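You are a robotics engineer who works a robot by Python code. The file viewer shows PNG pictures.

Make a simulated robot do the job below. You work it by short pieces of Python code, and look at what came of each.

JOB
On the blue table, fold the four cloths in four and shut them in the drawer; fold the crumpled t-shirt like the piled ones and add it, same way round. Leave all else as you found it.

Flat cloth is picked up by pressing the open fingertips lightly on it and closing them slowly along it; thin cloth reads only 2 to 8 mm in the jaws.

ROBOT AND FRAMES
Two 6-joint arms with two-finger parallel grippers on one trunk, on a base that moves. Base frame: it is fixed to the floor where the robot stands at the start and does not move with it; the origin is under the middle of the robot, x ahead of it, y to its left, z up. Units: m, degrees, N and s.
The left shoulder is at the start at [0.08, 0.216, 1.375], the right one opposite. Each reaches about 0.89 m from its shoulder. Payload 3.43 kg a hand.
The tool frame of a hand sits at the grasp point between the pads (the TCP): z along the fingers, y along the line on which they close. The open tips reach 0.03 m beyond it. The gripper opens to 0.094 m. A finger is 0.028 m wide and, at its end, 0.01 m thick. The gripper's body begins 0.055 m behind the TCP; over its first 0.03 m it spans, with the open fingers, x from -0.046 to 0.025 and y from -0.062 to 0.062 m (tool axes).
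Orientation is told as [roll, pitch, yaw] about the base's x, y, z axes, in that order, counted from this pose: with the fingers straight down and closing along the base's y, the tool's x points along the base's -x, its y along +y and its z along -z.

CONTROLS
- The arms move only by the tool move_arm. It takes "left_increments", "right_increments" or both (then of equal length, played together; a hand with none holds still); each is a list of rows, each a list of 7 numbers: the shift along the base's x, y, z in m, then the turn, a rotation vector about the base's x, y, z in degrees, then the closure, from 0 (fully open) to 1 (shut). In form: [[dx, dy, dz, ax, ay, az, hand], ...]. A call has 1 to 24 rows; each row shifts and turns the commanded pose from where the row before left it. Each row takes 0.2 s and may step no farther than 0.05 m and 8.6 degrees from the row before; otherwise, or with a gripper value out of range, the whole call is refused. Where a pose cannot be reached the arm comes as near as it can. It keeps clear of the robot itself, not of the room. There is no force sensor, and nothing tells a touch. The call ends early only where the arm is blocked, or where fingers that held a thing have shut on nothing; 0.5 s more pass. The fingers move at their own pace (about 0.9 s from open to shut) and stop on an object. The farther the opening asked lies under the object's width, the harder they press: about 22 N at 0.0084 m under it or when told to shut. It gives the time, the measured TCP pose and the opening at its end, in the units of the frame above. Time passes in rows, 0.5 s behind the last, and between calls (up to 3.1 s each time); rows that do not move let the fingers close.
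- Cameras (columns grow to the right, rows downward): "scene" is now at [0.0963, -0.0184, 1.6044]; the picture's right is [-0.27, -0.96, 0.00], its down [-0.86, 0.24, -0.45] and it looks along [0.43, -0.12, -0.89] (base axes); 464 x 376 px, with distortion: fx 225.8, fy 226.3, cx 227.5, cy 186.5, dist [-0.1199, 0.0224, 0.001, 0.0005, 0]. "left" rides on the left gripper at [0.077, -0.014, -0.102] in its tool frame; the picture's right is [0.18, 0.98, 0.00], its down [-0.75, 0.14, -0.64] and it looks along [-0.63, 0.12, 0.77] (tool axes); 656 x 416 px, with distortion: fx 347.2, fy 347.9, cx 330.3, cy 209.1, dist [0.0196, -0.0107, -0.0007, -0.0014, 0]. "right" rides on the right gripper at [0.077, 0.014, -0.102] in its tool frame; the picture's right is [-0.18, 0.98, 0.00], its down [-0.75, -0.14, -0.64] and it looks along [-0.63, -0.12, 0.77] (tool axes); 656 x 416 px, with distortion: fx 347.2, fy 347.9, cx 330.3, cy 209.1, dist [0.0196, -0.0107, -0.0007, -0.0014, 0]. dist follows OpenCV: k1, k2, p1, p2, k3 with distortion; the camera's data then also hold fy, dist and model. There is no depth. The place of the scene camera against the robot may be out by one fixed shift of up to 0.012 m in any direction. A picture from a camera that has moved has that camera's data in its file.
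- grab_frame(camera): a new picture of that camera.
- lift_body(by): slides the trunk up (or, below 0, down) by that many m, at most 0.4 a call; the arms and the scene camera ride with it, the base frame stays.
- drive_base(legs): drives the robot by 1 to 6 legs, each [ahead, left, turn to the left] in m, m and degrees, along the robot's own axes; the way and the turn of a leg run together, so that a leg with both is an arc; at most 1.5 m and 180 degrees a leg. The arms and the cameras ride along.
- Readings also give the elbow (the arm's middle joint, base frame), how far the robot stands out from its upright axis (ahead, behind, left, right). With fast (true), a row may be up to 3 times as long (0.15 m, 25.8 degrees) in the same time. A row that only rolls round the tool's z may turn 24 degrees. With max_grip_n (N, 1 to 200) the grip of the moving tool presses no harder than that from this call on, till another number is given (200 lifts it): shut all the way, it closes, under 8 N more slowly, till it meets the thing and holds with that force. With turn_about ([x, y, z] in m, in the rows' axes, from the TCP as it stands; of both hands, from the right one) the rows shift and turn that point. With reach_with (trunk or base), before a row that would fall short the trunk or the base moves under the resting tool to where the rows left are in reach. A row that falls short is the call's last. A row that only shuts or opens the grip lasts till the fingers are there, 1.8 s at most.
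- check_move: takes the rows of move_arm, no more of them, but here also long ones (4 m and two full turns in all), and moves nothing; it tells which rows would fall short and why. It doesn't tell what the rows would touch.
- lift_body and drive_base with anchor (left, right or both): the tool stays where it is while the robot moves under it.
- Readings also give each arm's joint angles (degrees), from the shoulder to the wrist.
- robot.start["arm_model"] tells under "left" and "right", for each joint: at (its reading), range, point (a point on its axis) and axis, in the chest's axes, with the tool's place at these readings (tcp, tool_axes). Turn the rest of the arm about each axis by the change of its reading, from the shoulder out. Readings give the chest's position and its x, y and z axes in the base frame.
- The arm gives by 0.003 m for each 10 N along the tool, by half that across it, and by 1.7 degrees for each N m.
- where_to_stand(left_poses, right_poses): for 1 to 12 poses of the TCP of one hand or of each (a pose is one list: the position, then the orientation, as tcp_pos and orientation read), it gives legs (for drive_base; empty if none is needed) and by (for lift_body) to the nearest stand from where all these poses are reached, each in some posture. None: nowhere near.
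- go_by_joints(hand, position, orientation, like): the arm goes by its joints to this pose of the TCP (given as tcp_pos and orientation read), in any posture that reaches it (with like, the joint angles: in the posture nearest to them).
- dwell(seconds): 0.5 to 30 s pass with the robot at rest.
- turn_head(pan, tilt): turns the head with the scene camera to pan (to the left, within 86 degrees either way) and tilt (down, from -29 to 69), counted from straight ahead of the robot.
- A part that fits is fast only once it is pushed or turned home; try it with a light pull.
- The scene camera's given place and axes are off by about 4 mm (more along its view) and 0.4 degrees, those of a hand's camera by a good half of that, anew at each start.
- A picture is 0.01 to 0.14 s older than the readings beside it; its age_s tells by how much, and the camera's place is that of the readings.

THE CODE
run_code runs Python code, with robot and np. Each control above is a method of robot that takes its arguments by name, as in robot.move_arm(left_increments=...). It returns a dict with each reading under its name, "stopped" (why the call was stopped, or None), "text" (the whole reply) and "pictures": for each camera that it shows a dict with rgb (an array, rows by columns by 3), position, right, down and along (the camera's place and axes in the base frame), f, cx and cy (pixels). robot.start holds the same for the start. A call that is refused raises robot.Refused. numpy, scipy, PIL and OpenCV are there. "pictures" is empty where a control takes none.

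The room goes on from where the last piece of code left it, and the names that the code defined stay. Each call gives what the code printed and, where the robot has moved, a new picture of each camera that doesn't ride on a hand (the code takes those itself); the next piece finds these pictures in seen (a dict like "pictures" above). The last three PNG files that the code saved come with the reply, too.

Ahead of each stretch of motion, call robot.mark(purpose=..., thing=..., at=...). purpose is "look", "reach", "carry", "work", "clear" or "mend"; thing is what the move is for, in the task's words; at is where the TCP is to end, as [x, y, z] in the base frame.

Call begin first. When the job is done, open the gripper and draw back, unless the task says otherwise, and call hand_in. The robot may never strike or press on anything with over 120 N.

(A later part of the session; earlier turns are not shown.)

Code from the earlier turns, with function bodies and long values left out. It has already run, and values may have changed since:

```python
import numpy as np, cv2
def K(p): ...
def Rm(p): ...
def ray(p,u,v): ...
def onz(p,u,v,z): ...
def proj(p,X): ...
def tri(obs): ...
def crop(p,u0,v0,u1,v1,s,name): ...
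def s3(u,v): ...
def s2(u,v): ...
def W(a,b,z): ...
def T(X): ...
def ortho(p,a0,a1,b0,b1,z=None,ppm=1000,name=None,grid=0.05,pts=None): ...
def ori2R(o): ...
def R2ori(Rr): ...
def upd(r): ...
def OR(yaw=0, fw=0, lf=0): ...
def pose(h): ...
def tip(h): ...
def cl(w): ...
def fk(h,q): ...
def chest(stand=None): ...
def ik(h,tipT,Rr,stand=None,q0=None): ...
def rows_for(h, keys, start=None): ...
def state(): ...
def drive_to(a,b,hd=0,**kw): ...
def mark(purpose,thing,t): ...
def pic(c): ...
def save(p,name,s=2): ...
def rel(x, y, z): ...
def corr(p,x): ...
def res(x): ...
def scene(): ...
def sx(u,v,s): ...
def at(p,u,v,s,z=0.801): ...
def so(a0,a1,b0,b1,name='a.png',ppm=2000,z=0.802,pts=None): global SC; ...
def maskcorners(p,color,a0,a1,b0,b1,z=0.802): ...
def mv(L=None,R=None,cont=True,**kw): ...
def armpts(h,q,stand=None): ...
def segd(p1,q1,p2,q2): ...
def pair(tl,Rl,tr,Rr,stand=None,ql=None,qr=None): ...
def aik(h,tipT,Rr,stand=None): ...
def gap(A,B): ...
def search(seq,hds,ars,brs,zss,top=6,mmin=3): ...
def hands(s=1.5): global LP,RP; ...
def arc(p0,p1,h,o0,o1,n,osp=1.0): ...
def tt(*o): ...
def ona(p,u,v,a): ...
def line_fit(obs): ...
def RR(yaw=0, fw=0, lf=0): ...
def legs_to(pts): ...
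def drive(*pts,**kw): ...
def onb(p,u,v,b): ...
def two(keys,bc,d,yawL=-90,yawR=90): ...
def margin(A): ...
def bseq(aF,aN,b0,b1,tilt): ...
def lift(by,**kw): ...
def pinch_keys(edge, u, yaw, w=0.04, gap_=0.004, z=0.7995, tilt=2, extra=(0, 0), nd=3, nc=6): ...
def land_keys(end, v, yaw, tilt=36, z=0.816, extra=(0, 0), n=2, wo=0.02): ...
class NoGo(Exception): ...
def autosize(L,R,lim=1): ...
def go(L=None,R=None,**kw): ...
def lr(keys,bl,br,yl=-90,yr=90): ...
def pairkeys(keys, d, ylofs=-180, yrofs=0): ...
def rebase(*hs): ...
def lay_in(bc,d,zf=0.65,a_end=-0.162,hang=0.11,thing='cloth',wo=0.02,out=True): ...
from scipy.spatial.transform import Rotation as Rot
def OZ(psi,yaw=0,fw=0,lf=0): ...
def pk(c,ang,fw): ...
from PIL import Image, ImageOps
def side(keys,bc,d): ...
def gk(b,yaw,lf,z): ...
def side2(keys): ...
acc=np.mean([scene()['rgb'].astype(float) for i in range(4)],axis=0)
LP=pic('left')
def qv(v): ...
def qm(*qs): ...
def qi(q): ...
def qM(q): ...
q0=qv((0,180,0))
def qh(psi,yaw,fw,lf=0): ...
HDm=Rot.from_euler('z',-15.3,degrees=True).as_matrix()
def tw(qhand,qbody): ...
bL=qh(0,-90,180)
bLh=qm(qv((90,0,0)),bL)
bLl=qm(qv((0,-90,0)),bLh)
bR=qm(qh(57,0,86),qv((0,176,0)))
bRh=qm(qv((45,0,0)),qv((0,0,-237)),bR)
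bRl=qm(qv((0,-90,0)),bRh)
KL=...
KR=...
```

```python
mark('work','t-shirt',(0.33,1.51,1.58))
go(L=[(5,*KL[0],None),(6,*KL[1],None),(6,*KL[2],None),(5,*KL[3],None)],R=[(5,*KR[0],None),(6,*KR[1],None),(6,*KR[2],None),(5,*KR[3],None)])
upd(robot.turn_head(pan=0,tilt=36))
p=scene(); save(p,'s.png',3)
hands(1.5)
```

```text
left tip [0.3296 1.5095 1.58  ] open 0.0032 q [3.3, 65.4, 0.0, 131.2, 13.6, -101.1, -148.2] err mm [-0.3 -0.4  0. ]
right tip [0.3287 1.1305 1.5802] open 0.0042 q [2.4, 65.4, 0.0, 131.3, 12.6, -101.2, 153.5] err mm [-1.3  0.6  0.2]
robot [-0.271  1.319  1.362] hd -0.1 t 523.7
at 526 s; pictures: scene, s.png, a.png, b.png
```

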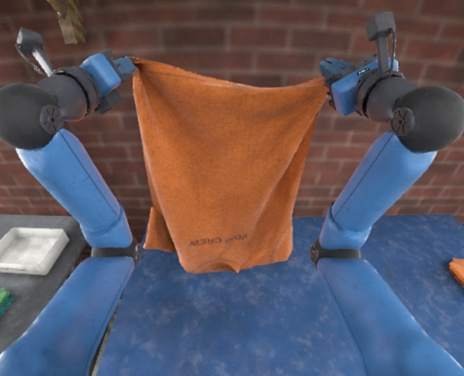

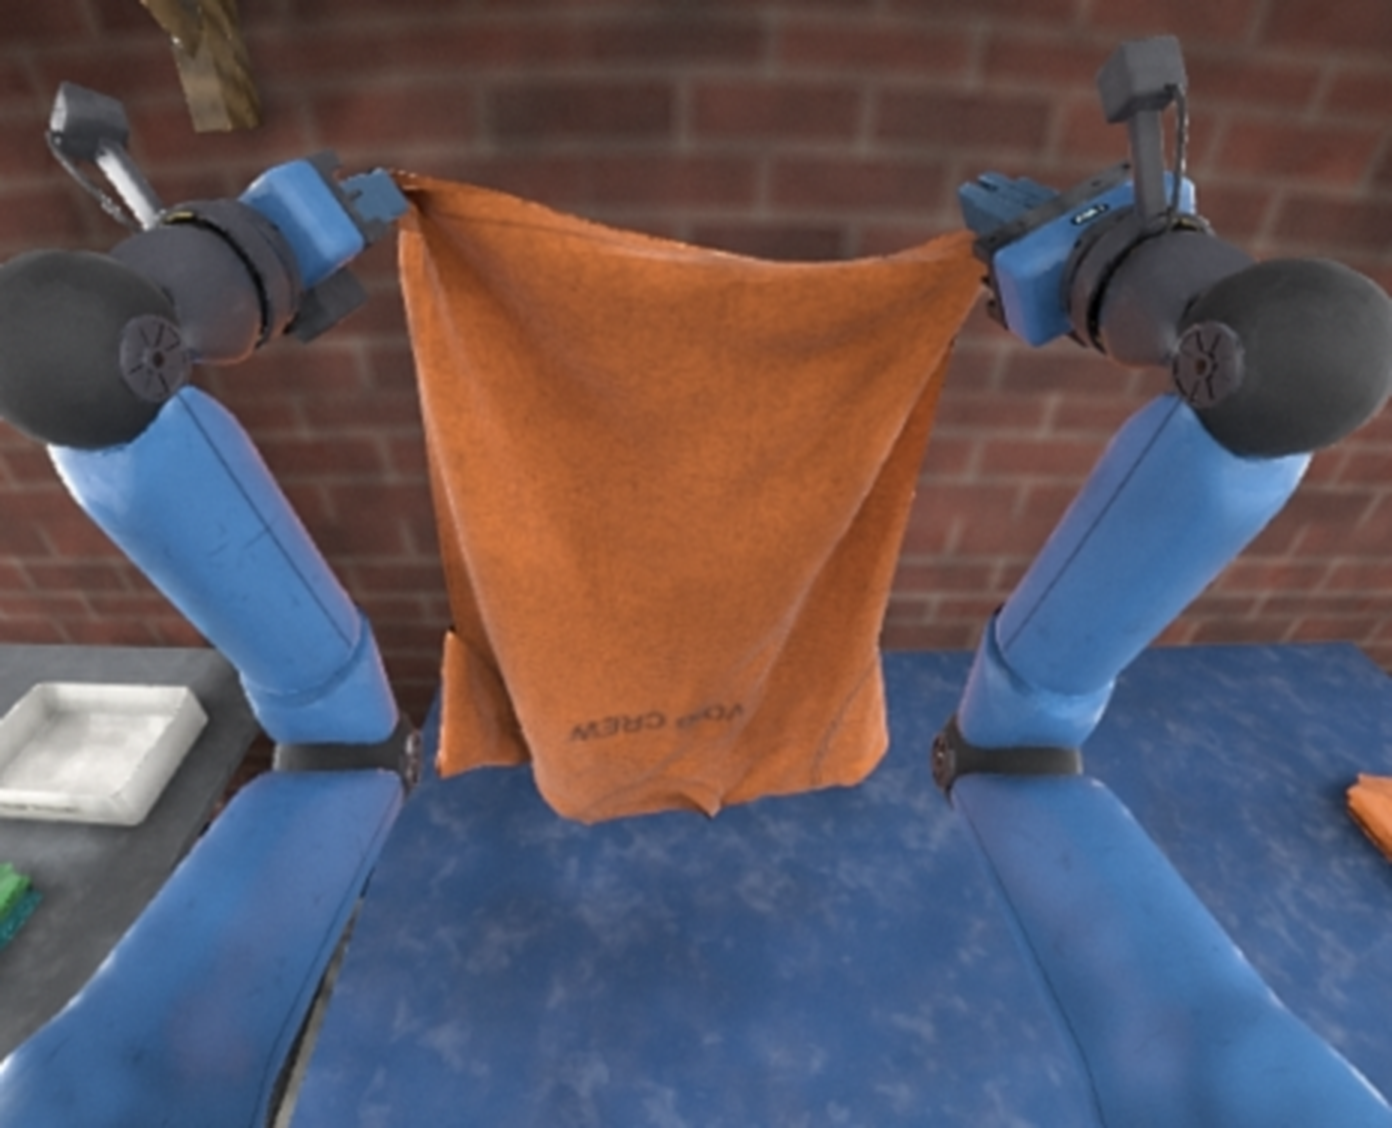

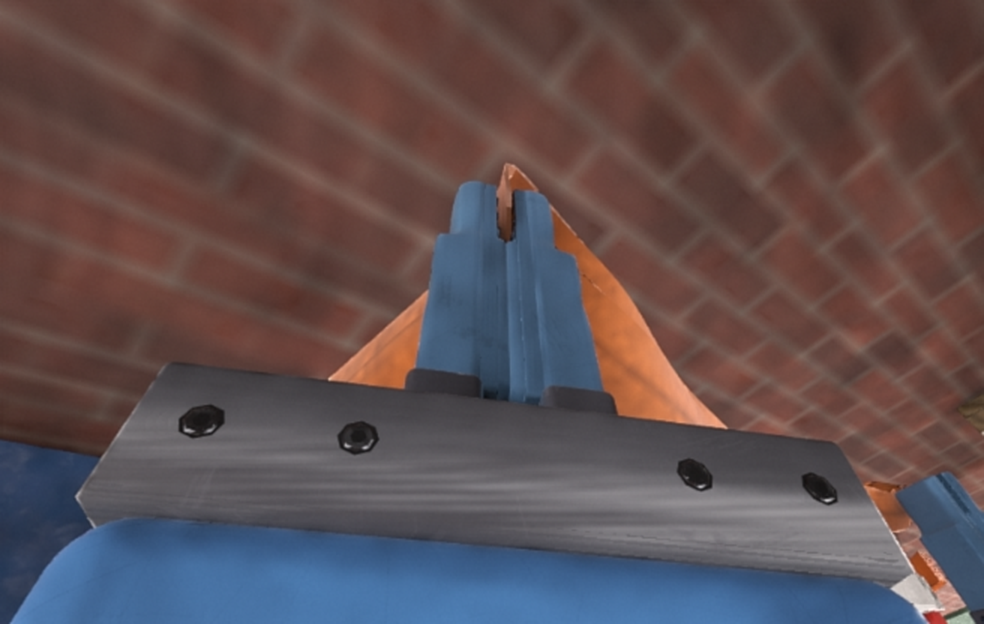

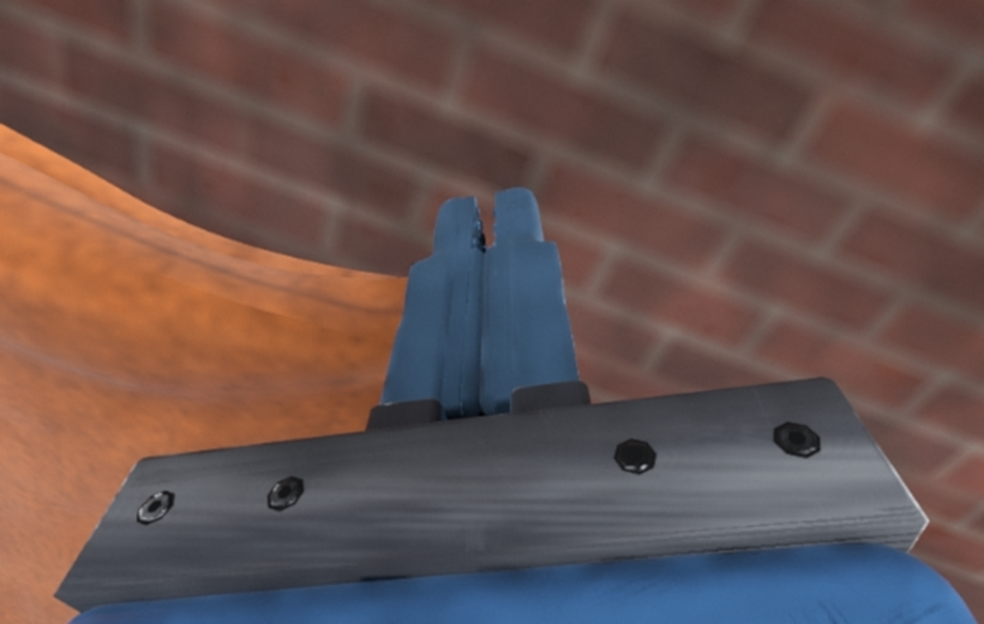

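```python
for nm,u,v in [('grey far right',222,650),('grey edge',268,730),('grey edge',150,930),('blue left edge',295,1125),('blue left edge',365,895),('blue left far',440,690)]: print(nm,np.round(at(p,u,v,3,0.80),3))
for nm,u,v in [('collar',590,822),('collar2',712,815),('R shoulder',860,785),('L sleeve tip',442,775),('L sleeve top',450,630)]: print(nm,np.round(ona(p,u/3,v/3,0.33),3))
# twist and reach at the low, drawing pose
st=(-0.24,1.40,1.362,55)
for h,t,bl_,sg in (('left',(0.06,1.80,0.85),bLl,-1),('right',(0.48,1.80,0.85),bRl,1)):
  for psi in (0,-35):
    for fw in (40,65):
      for yaw in (-210,-180,-150,-120,-90):
        A=aik(h,t,OZ(90+psi,yaw,fw),stand=st)
        print(h,psi,fw,yaw,round(tw(qh(psi,yaw,fw),bl_)),None if A is None else (np.round(A['q']),round(margin(A))))
```

```text
grey far right [0.716 2.162 0.8  ]
grey edge [0.536 1.979 0.8  ]
grey edge [0.207 1.987 0.8  ]
blue left edge [0.019 1.712 0.8  ]
blue left edge [0.274 1.721 0.8  ]
blue left far [0.633 1.719 0.8  ]
collar [0.33  1.427 0.893]
collar2 [0.33  1.278 0.91 ]
R shoulder [0.33  1.109 0.968]
L sleeve tip [0.33  1.592 0.981]
L sleeve top [0.33  1.535 1.206]
left 0 40 -210 132 (array([ -47.,   13.,   86.,  -40.,  -92., -132.]), 9)
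left 0 40 -180 152 (array([ -47.,   13.,   86.,  -40.,  -92., -102.]), 9)
left 0 40 -150 173 (array([-47.,  13.,  86., -40., -92., -72.]), 9)
left 0 40 -120 194 (array([-47.,  13.,  86., -40., -92., -42.]), 9)
left 0 40 -90 215 (array([-47.,  13.,  86., -40., -92., -12.]), 9)
left 0 65 -210 117 (array([ -55.,   13.,   71.,  -65.,  -88., -115.]), 1)
left 0 65 -180 135 (array([-55.,  13.,  71., -65., -88., -85.]), 1)
left 0 65 -150 155 (array([-55.,  13.,  71., -65., -88., -55.]), 1)
left 0 65 -120 176 (array([-55.,  13.,  71., -65., -88., -25.]), 1)
left 0 65 -90 198 (array([-55.,  13.,  71., -65., -88.,   5.]), 1)
left -35 40 -210 106 (array([ -41.,   -0.,  102.,  -26.,  -72., -168.]), 4)
left -35 40 -180 129 (array([ -41.,   -0.,  102.,  -26.,  -72., -138.]), 15)
left -35 40 -150 153 (array([ -41.,   -0.,  102.,  -26.,  -72., -108.]), 15)
left -35 40 -120 178 (array([-41.,  -0., 102., -26., -72., -78.]), 15)
left -35 40 -90 203 (array([-41.,  -0., 102., -26., -72., -48.]), 15)
left -35 65 -210 91 (array([ -48.,   -7.,   95.,  -59.,  -52., -138.]), 8)
left -35 65 -180 114 (array([ -48.,   -7.,   95.,  -59.,  -52., -108.]), 8)
left -35 65 -150 139 (array([-48.,  -7.,  95., -59., -52., -78.]), 8)
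left -35 65 -120 165 (array([-48.,  -7.,  95., -59., -52., -48.]), 8)
left -35 65 -90 191 (array([-48.,  -7.,  95., -59., -52., -18.]), 8)
right 0 40 -210 140 (array([ 23.,  45.,  34.,  39., -61., 138.]), 14)
right 0 40 -180 143 (array([ 23.,  45.,  34.,  39., -61., 108.]), 14)
right 0 40 -150 149 (array([ 23.,  45.,  34.,  39., -61.,  78.]), 14)
right 0 40 -120 156 (array([ 23.,  45.,  34.,  39., -61.,  48.]), 14)
right 0 40 -90 165 (array([ 23.,  45.,  34.,  39., -61.,  18.]), 14)
right 0 65 -210 116 None
right 0 65 -180 120 None
right 0 65 -150 130 None
right 0 65 -120 142 None
right 0 65 -90 156 None
right -35 40 -210 144 (array([  16.,   30.,   60.,   13.,  -52., -170.]), 2)
right -35 40 -180 150 (array([ 16.,  30.,  60.,  13., -52., 160.]), 12)
right -35 40 -150 157 (array([ 16.,  30.,  60.,  13., -52., 130.]), 40)
right -35 40 -120 167 (array([ 16.,  30.,  60.,  13., -52., 100.]), 40)
right -35 40 -90 177 (array([ 16.,  30.,  60.,  13., -52.,  70.]), 40)
right -35 65 -210 122 (array([ 18.,  21.,  60.,  45., -23., 160.]), 12)
right -35 65 -180 131 (array([ 18.,  21.,  60.,  45., -23., 130.]), 40)
right -35 65 -150 144 (array([ 18.,  21.,  60.,  45., -23., 100.]), 40)
right -35 65 -120 159 (array([ 18.,  21.,  60.,  45., -23.,  70.]), 40)
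right -35 65 -90 175 (array([ 18.,  21.,  60.,  45., -23.,  40.]), 40)
at 526 s; pictures: none, as the robot has not moved
```

```python
st=(-0.24,1.42,1.362,55)
aL,aR=0.065,0.475
PL=[((aL,1.85,1.58),OZ(58,-160,92)),((aL,1.85,1.40),OZ(58,-170,82)),((aL,1.85,1.22),OZ(58,-180,70)),((aL,1.85,1.04),OZ(56,-188,60)),((aL,1.83,0.86),OZ(55,-195,55))]
PR=[((aR,1.85,1.58),OZ(66,-158,92)),((aR,1.85,1.40),OZ(66,-165,82)),((aR,1.85,1.22),OZ(66,-170,70)),((aR,1.85,1.04),OZ(66,-175,60)),((aR,1.83,0.86),OZ(66,-180,52))]
for l,r in zip(PL,PR):
    A=aik('left',*l,stand=st);B=aik('right',*r,stand=st); print(np.round(A['q']),round(margin(A),1),None if B is None else (np.round(B['q']),round(margin(B),1),round(gap(A,B),2)))
```

```text
[ -47.   67.  126.  -51.  -96. -170.] 2.2 (array([ 20.,  71.,  92.,  33., -74., 149.]), np.float64(23.1), np.float64(0.3))
[ -47.   42.  137.  -50.  -97. -169.] 3.3 (array([ 20.,  52., 101.,  32., -75., 151.]), np.float64(21.1), np.float64(0.34))
[ -45.   19.  135.  -45.  -92. -161.] 10.6 (array([ 20.,  37.,  99.,  30., -72., 148.]), np.float64(23.6), np.float64(0.34))
[ -42.    2.  124.  -38.  -77. -153.] 13.6 (array([ 19.,  28.,  86.,  29., -61., 144.]), np.float64(27.9), np.float64(0.31))
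[ -44.   -4.  100.  -42.  -58. -141.] 12.0 (array([ 19.,  27.,  60.,  34., -45., 134.]), np.float64(37.6), np.float64(0.27))
at 526 s; pictures: none, as the robot has not moved
```

```python
def torel(t,st):
    c,s=np.cos(np.radians(st[3])),np.sin(np.radians(st[3])); da,db=t[0]-st[0],t[1]-st[1]
    return (c*da+s*db,-s*da+c*db,t[2])
rebase()
tl=rel(*torel((aL,1.85,1.58),st)); tr=rel(*torel((aR,1.85,1.58),st)); print(np.round(tl,3),np.round(tr,3))
mark('carry','t-shirt',(0.065,1.85,1.58))
go(L=[(10,tl,OZ(3,-152,92),None)],R=[(10,tr,OZ(11,-158,92),None)])
drive((-0.24,1.42,55))
upd(robot.turn_head(pan=0,tilt=50))
state(); rebase()
p=scene(); save(p,'s.png',3)
```

```text
[0.257 1.315 1.58 ] [0.491 0.978 1.58 ]
left tip [0.2564 1.3141 1.5807] open 0.0032 q [-47.4, 66.9, 0.0, 125.9, -50.7, -95.9, -161.8] err mm [-0.3 -0.6  0.5]
right tip [0.4908 0.9772 1.5808] open 0.0042 q [20.5, 70.9, 0.0, 92.1, 33.3, -73.4, 149.0] err mm [-0.3 -1.2  0.6]
robot [-0.271  1.318  1.362] hd -0.1 t 529.9
left tip [0.0683 1.843  1.5812] open 0.0032 q [-47.5, 66.9, 0.0, 125.9, -50.8, -95.9, -161.8] 
right tip [0.4787 1.8414 1.5812] open 0.0038 q [20.5, 70.9, 0.0, 92.2, 33.2, -73.4, 149.1] 
robot [-0.238  1.415  1.362] hd 54.6 t 533.1
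left tip [0.0682 1.8442 1.5809] open 0.0032 q [-47.5, 66.9, 0.0, 125.9, -50.8, -95.9, -161.8] 
right tip [0.4785 1.8425 1.581 ] open 0.0038 q [20.5, 70.9, 0.0, 92.2, 33.2, -73.4, 149.1] 
robot [-0.239  1.416  1.362] hd 54.6 t 534.4
at 535 s; pictures: scene, s.png
```

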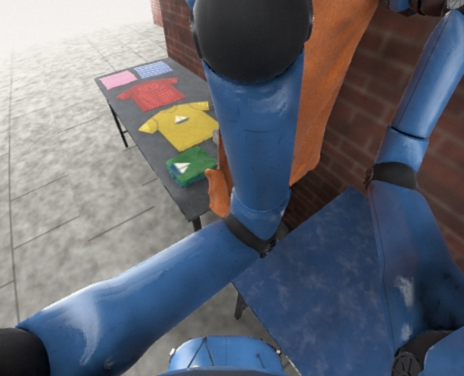

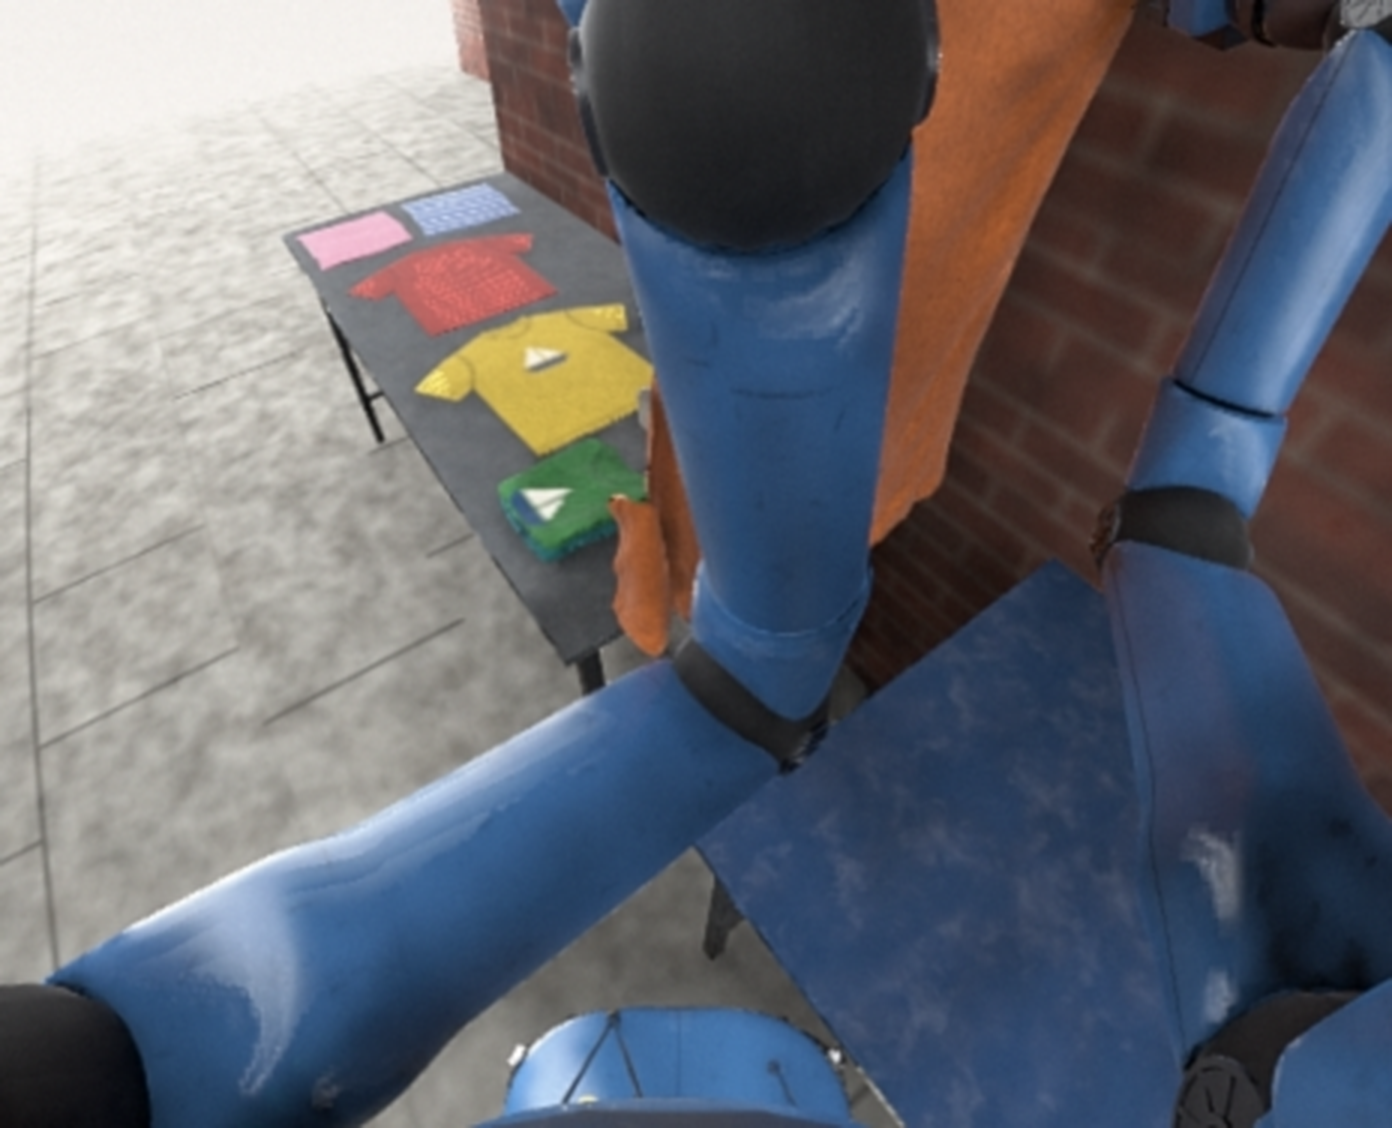

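```python
mark('work','t-shirt',(0.065,1.70,0.845))
PL[-1]=((aL,1.80,0.865),OZ(55,-195,55)); PR[-1]=((aR,1.80,0.865),OZ(66,-180,52))
go(L=[(4,*k,None) for k in PL[1:]],R=[(4,*k,None) for k in PR[1:]])
p=scene(); save(p,'s.png',3)
hands(1.5)
```

```text
left tip [0.0647 1.8004 0.8651] open 0.0032 q [-48.3, -4.9, 0.0, 102.0, -44.0, -62.2, -137.4] err mm [-0.3  0.4  0.1]
right tip [0.4744 1.8014 0.8649] open 0.0038 q [21.2, 23.9, 0.0, 66.4, 34.2, -48.5, 134.2] err mm [-0.7  1.4 -0.1]
robot [-0.239  1.416  1.362] hd 54.6 t 539.4
at 541 s; pictures: scene, s.png, a.png, b.png
```

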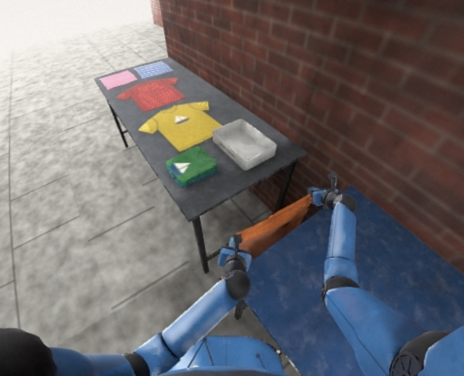

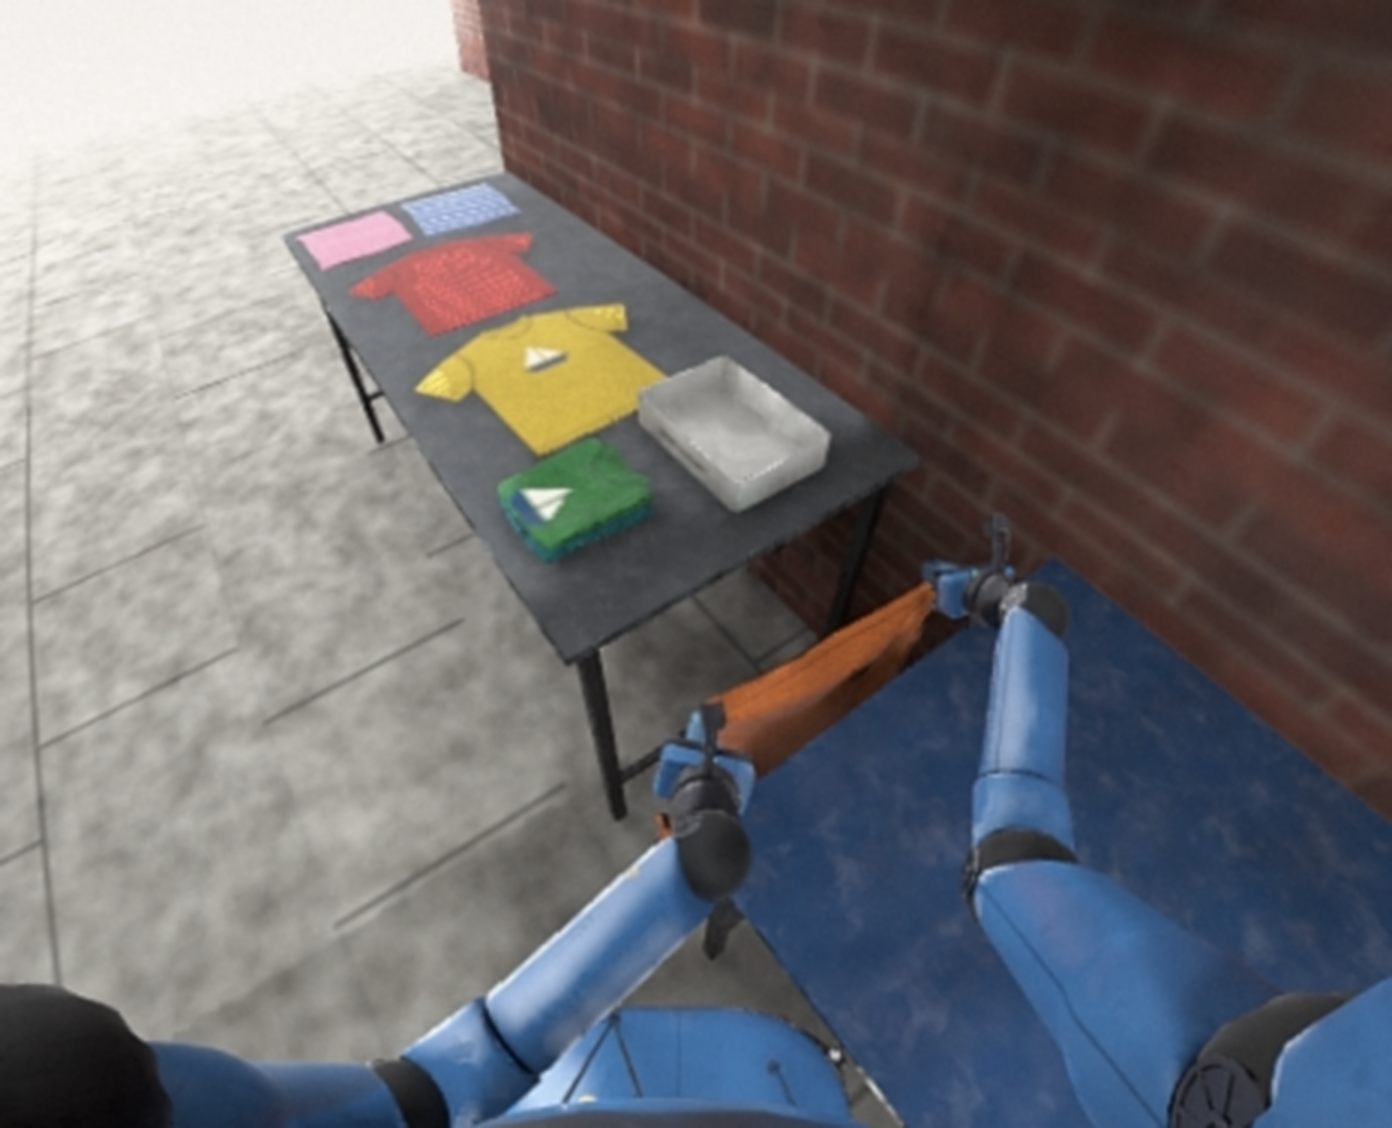

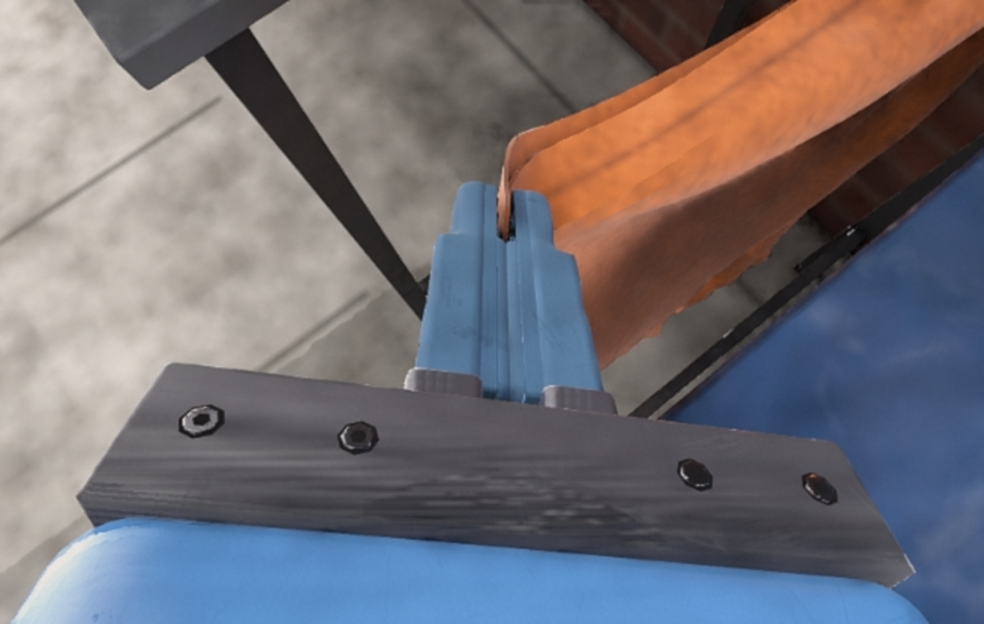

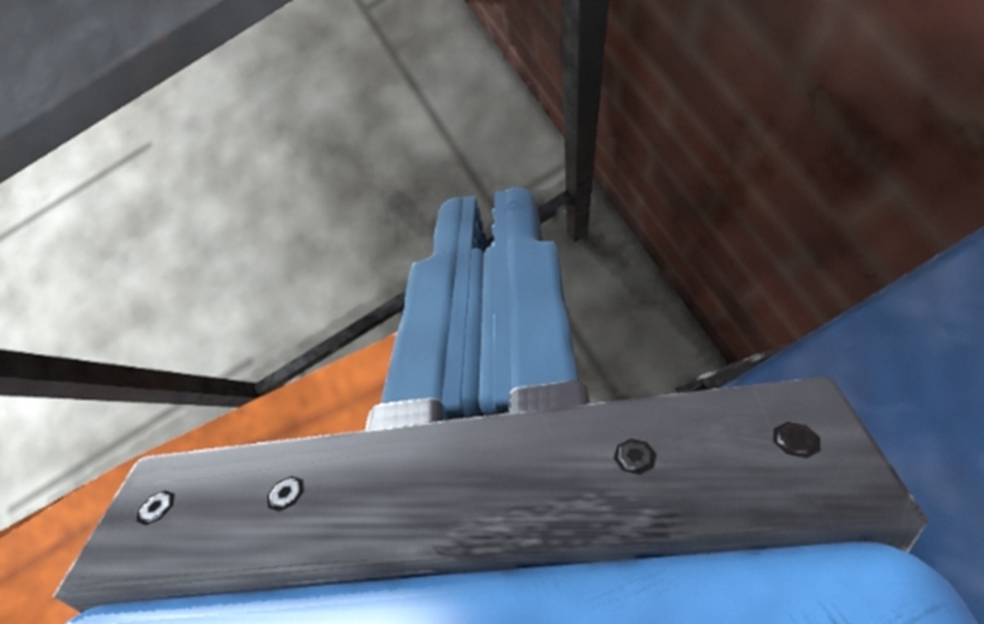

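```python
mark('work','t-shirt',(0.105,0.86,0.85))
go(L=[(3,(0.108,1.765,0.855),None,None)],R=[(3,(0.514,1.765,0.862),None,None)],quiet=True)
drive((-0.24,0.53,55))
state(); rebase()
p=scene(); save(p,'a.png',3)
so(-0.1,0.76,0.7,1.8,'s.png',1100)
```

```text
left tip [0.1119 0.8848 0.8557] open 0.0032 q [-54.4, 1.5, 0.0, 93.3, -47.6, -65.0, -130.8] 
right tip [0.5182 0.8869 0.8619] open 0.0038 q [26.9, 27.1, 0.0, 60.6, 39.4, -49.9, 126.1] 
robot [-0.232  0.533  1.362] hd 54.9 t 548.2
left tip [0.1119 0.8848 0.8557] open 0.0032 q [-54.4, 1.5, 0.0, 93.3, -47.6, -65.0, -130.8] 
right tip [0.5182 0.8869 0.8619] open 0.0038 q [26.9, 27.1, 0.0, 60.6, 39.4, -49.9, 126.1] 
robot [-0.232  0.533  1.362] hd 54.9 t 548.2
at 549 s; pictures: scene, a.png, s.png
```

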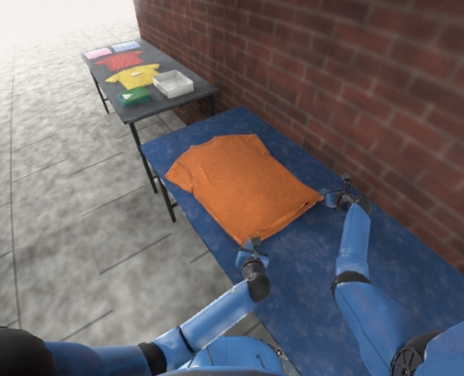

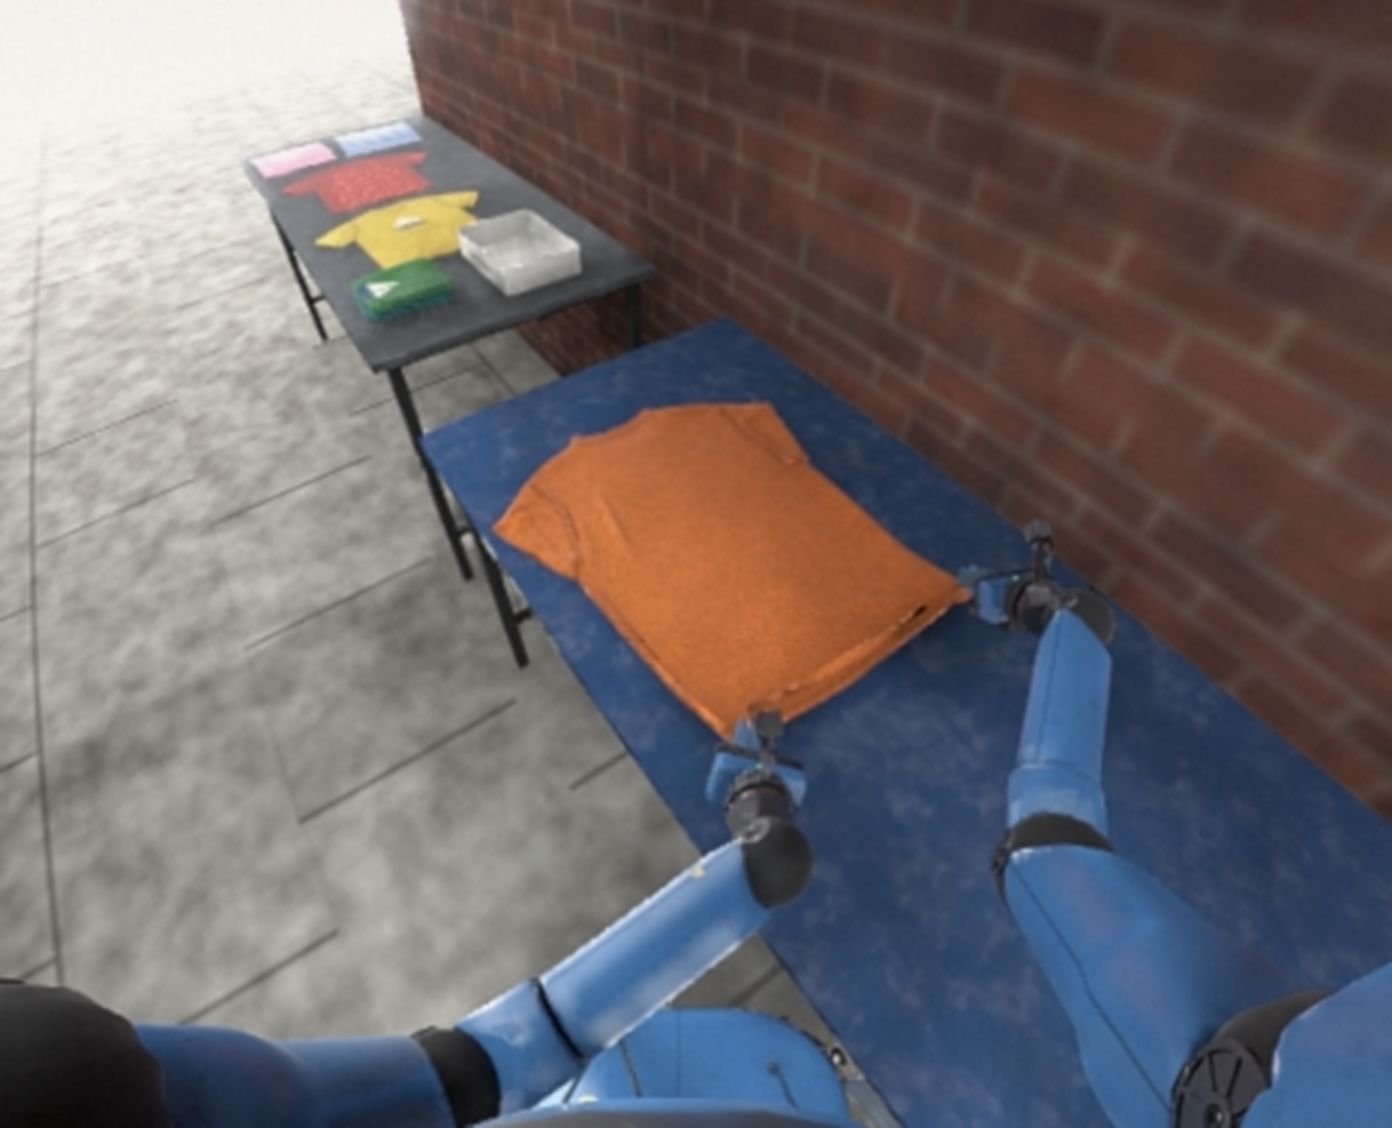

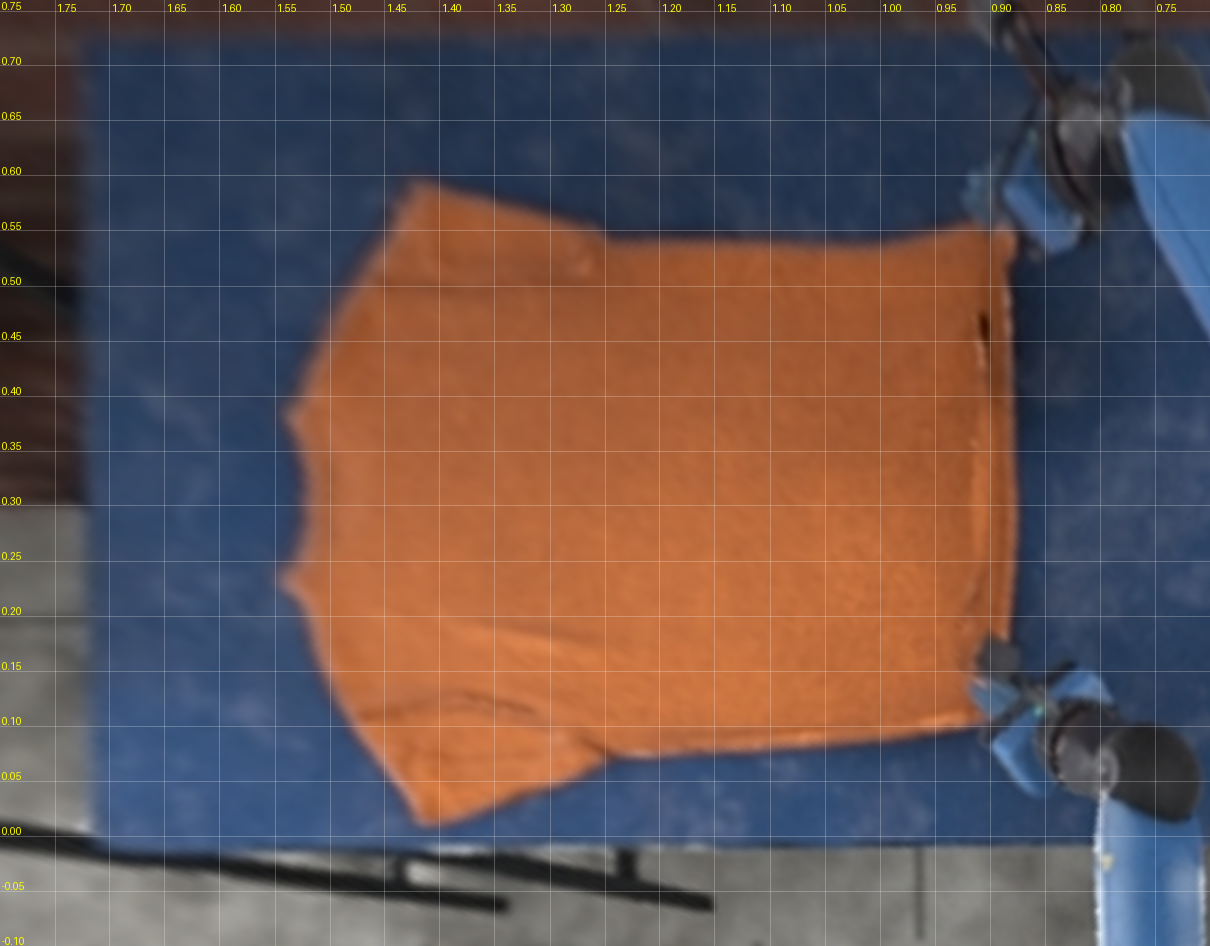

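```python
go(L=[(3,(0.106,0.868,0.826),OZ(55,-190,48),None)],R=[(3,(0.516,0.868,0.828),OZ(66,-180,44),None)],quiet=True)
hands(1.5)
p=scene(); crop(p,220,170,360,280,7,'s.png')
```

```text
at 550 s; pictures: scene, a.png, b.png, s.png
```

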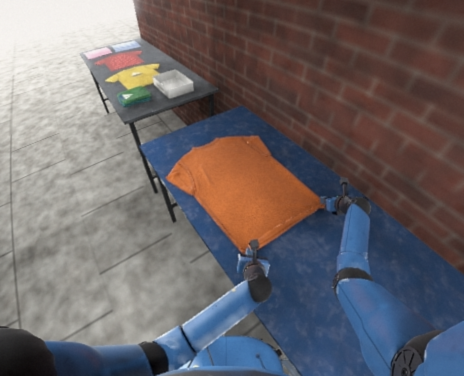

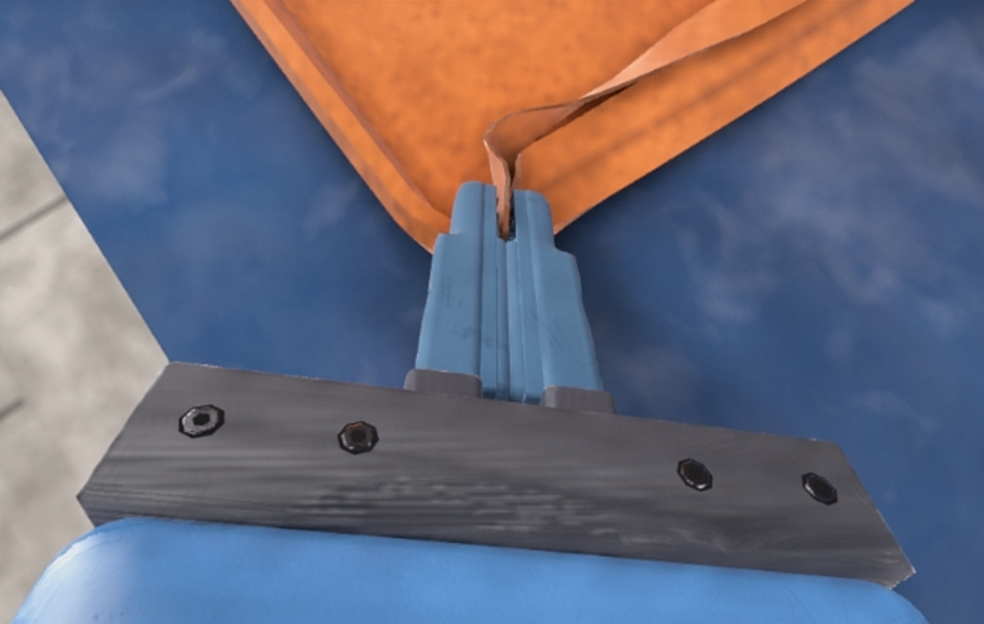

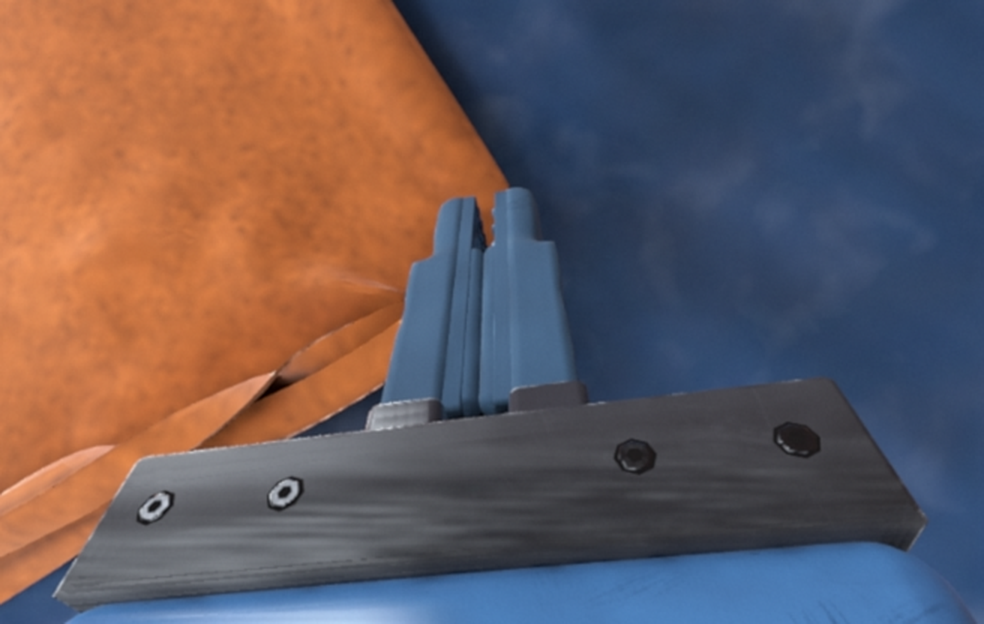

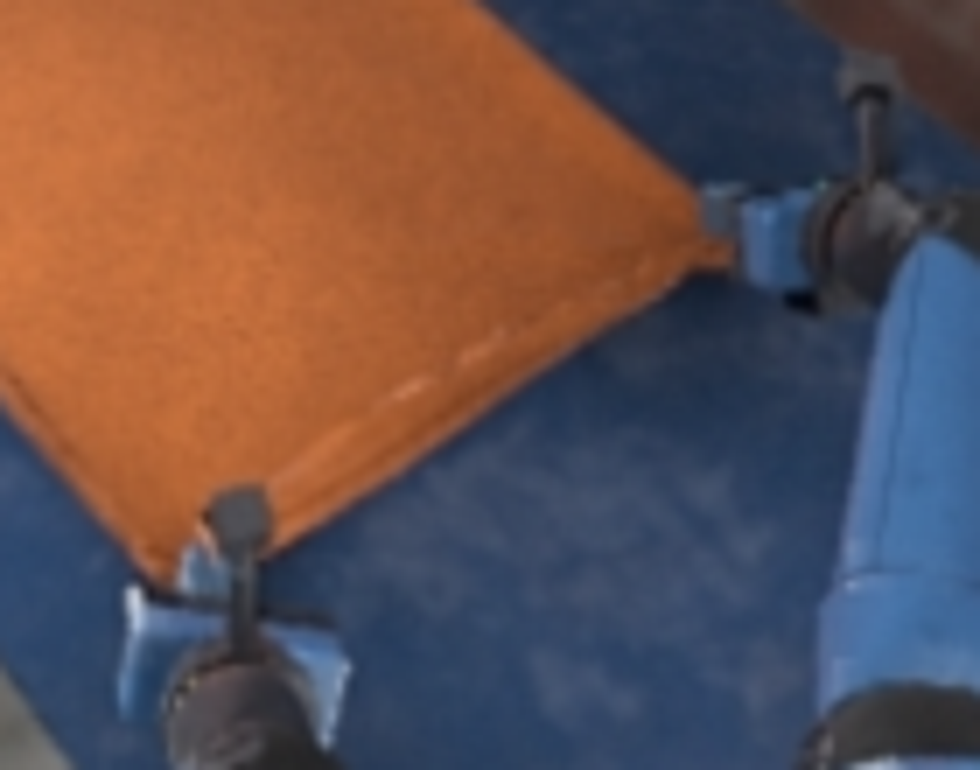

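```python
mark('clear','t-shirt',(0.08,0.80,0.90))
go(L=[(3,(0.102,0.862,0.826),None,cl(0.03)),(2,(0.082,0.828,0.836),OZ(55,-185,50),None),(5,(0.07,0.90,0.93),OZ(55,-130,34),None)],
   R=[(3,(0.518,0.864,0.828),None,cl(0.03)),(2,(0.525,0.84,0.85),OZ(66,-172,42),None),(5,(0.38,0.74,0.93),OZ(58,-100,32),None)])
mark('reach','t-shirt',(0.05,1.41,0.86))
drive((-0.42,1.14,0))
upd(robot.turn_head(pan=0,tilt=58))
state(); rebase()
so(-0.1,0.76,0.7,1.7,'s.png',1200)
```

```text
13 rows: left hand would fall short: row 5 (row 5: the arm would meet the robot's body; short by 0.013 m and 2.0 degrees; another posture of the arm reaches the last pose; with reach_with the robot looks for a place from which the rows are in reach)

Traceback (most recent call last):
  File "code186", line 2, in <module>
    go(L=[(3,(0.102,0.862,0.826),None,cl(0.03)),(2,(0.082,0.828,0.836),OZ(55,-185,50),None),(5,(0.07,0.90,0.93),OZ(55,-130,34),None)],
    ~~^^^^^^^^^^^^^^^^^^^^^^^^^^^^^^^^^^^^^^^^^^^^^^^^^^^^^^^^^^^^^^^^^^^^^^^^^^^^^^^^^^^^^^^^^^^^^^^^^^^^^^^^^^^^^^^^^^^^^^^^^^^^^^^^
  File "code77", line 16, in go
    L,R=autosize(L,R,3 if kw.get('fast') else 1); return _go(L=L,R=R,**kw)
                                                         ~~~^^^^^^^^^^^^^^
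  File "code71", line 7, in go
    if 'every row' not in r['text']: print(b.getvalue()); raise NoGo('not moved')
                                                          ^^^^^^^^^^^^^^^^^^^^^^^
NoGo: not moved
at 550 s; pictures: scene
```

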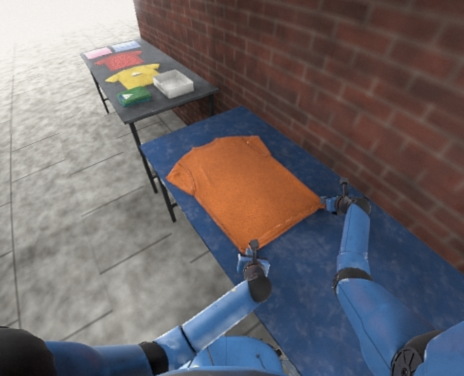

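```python
mark('clear','t-shirt',(-0.1,1.0,0.92))
go(L=[(3,(0.100,0.864,0.827),OZ(52,-188,46),cl(0.03)),(2,(0.078,0.858,0.858),OZ(50,-180,40),None),(9,rel(0.45,0.26,0.91),RR(-90,22),cl(0.04))],
   R=[(3,(0.518,0.864,0.829),None,cl(0.03)),(2,(0.525,0.845,0.858),OZ(66,-172,42),None),(9,rel(0.50,-0.27,0.91),RR(-90,22),cl(0.04))])
mark('reach','t-shirt',(0.03,1.41,0.86))
drive((-0.42,1.14,0))
upd(robot.turn_head(pan=0,tilt=58))
state(); rebase()
so(-0.1,0.76,0.7,1.7,'s.png',1200)
hands(1.5)
```

```text
left tip [-0.1874  1.0535  0.9098] open 0.0403 q [9.2, -6.7, 0.0, 127.3, 3.6, -98.8, -97.9] err mm [ 0.3  1.3 -0.2]
right tip [0.2751 0.79   0.9101] open 0.0388 q [9.0, 1.0, 0.0, 119.2, 3.1, -98.4, 82.2] err mm [-0.2  0.6  0.1]
robot [-0.232  0.534  1.362] hd 54.9 t 554.3
left tip [-7.0000e-04  1.4298e+00  9.1070e-01] open 0.0403 q [9.1, -6.8, 0.0, 127.4, 3.6, -98.9, -97.9] 
right tip [0.071  0.9023 0.91  ] open 0.0388 q [9.0, 1.0, 0.0, 119.2, 3.1, -98.4, 82.2] 
robot [-0.44   1.15   1.362] hd 2.1 t 558.2
left tip [-7.0000e-04  1.4314e+00  9.1020e-01] open 0.0403 q [9.1, -6.8, 0.0, 127.4, 3.6, -98.9, -97.9] 
right tip [0.0712 0.904  0.9103] open 0.0388 q [9.0, 1.0, 0.0, 119.2, 3.1, -98.4, 82.2] 
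robot [-0.44   1.152  1.362] hd 2.1 t 559.3
at 559 s; pictures: scene, s.png, a.png, b.png
```

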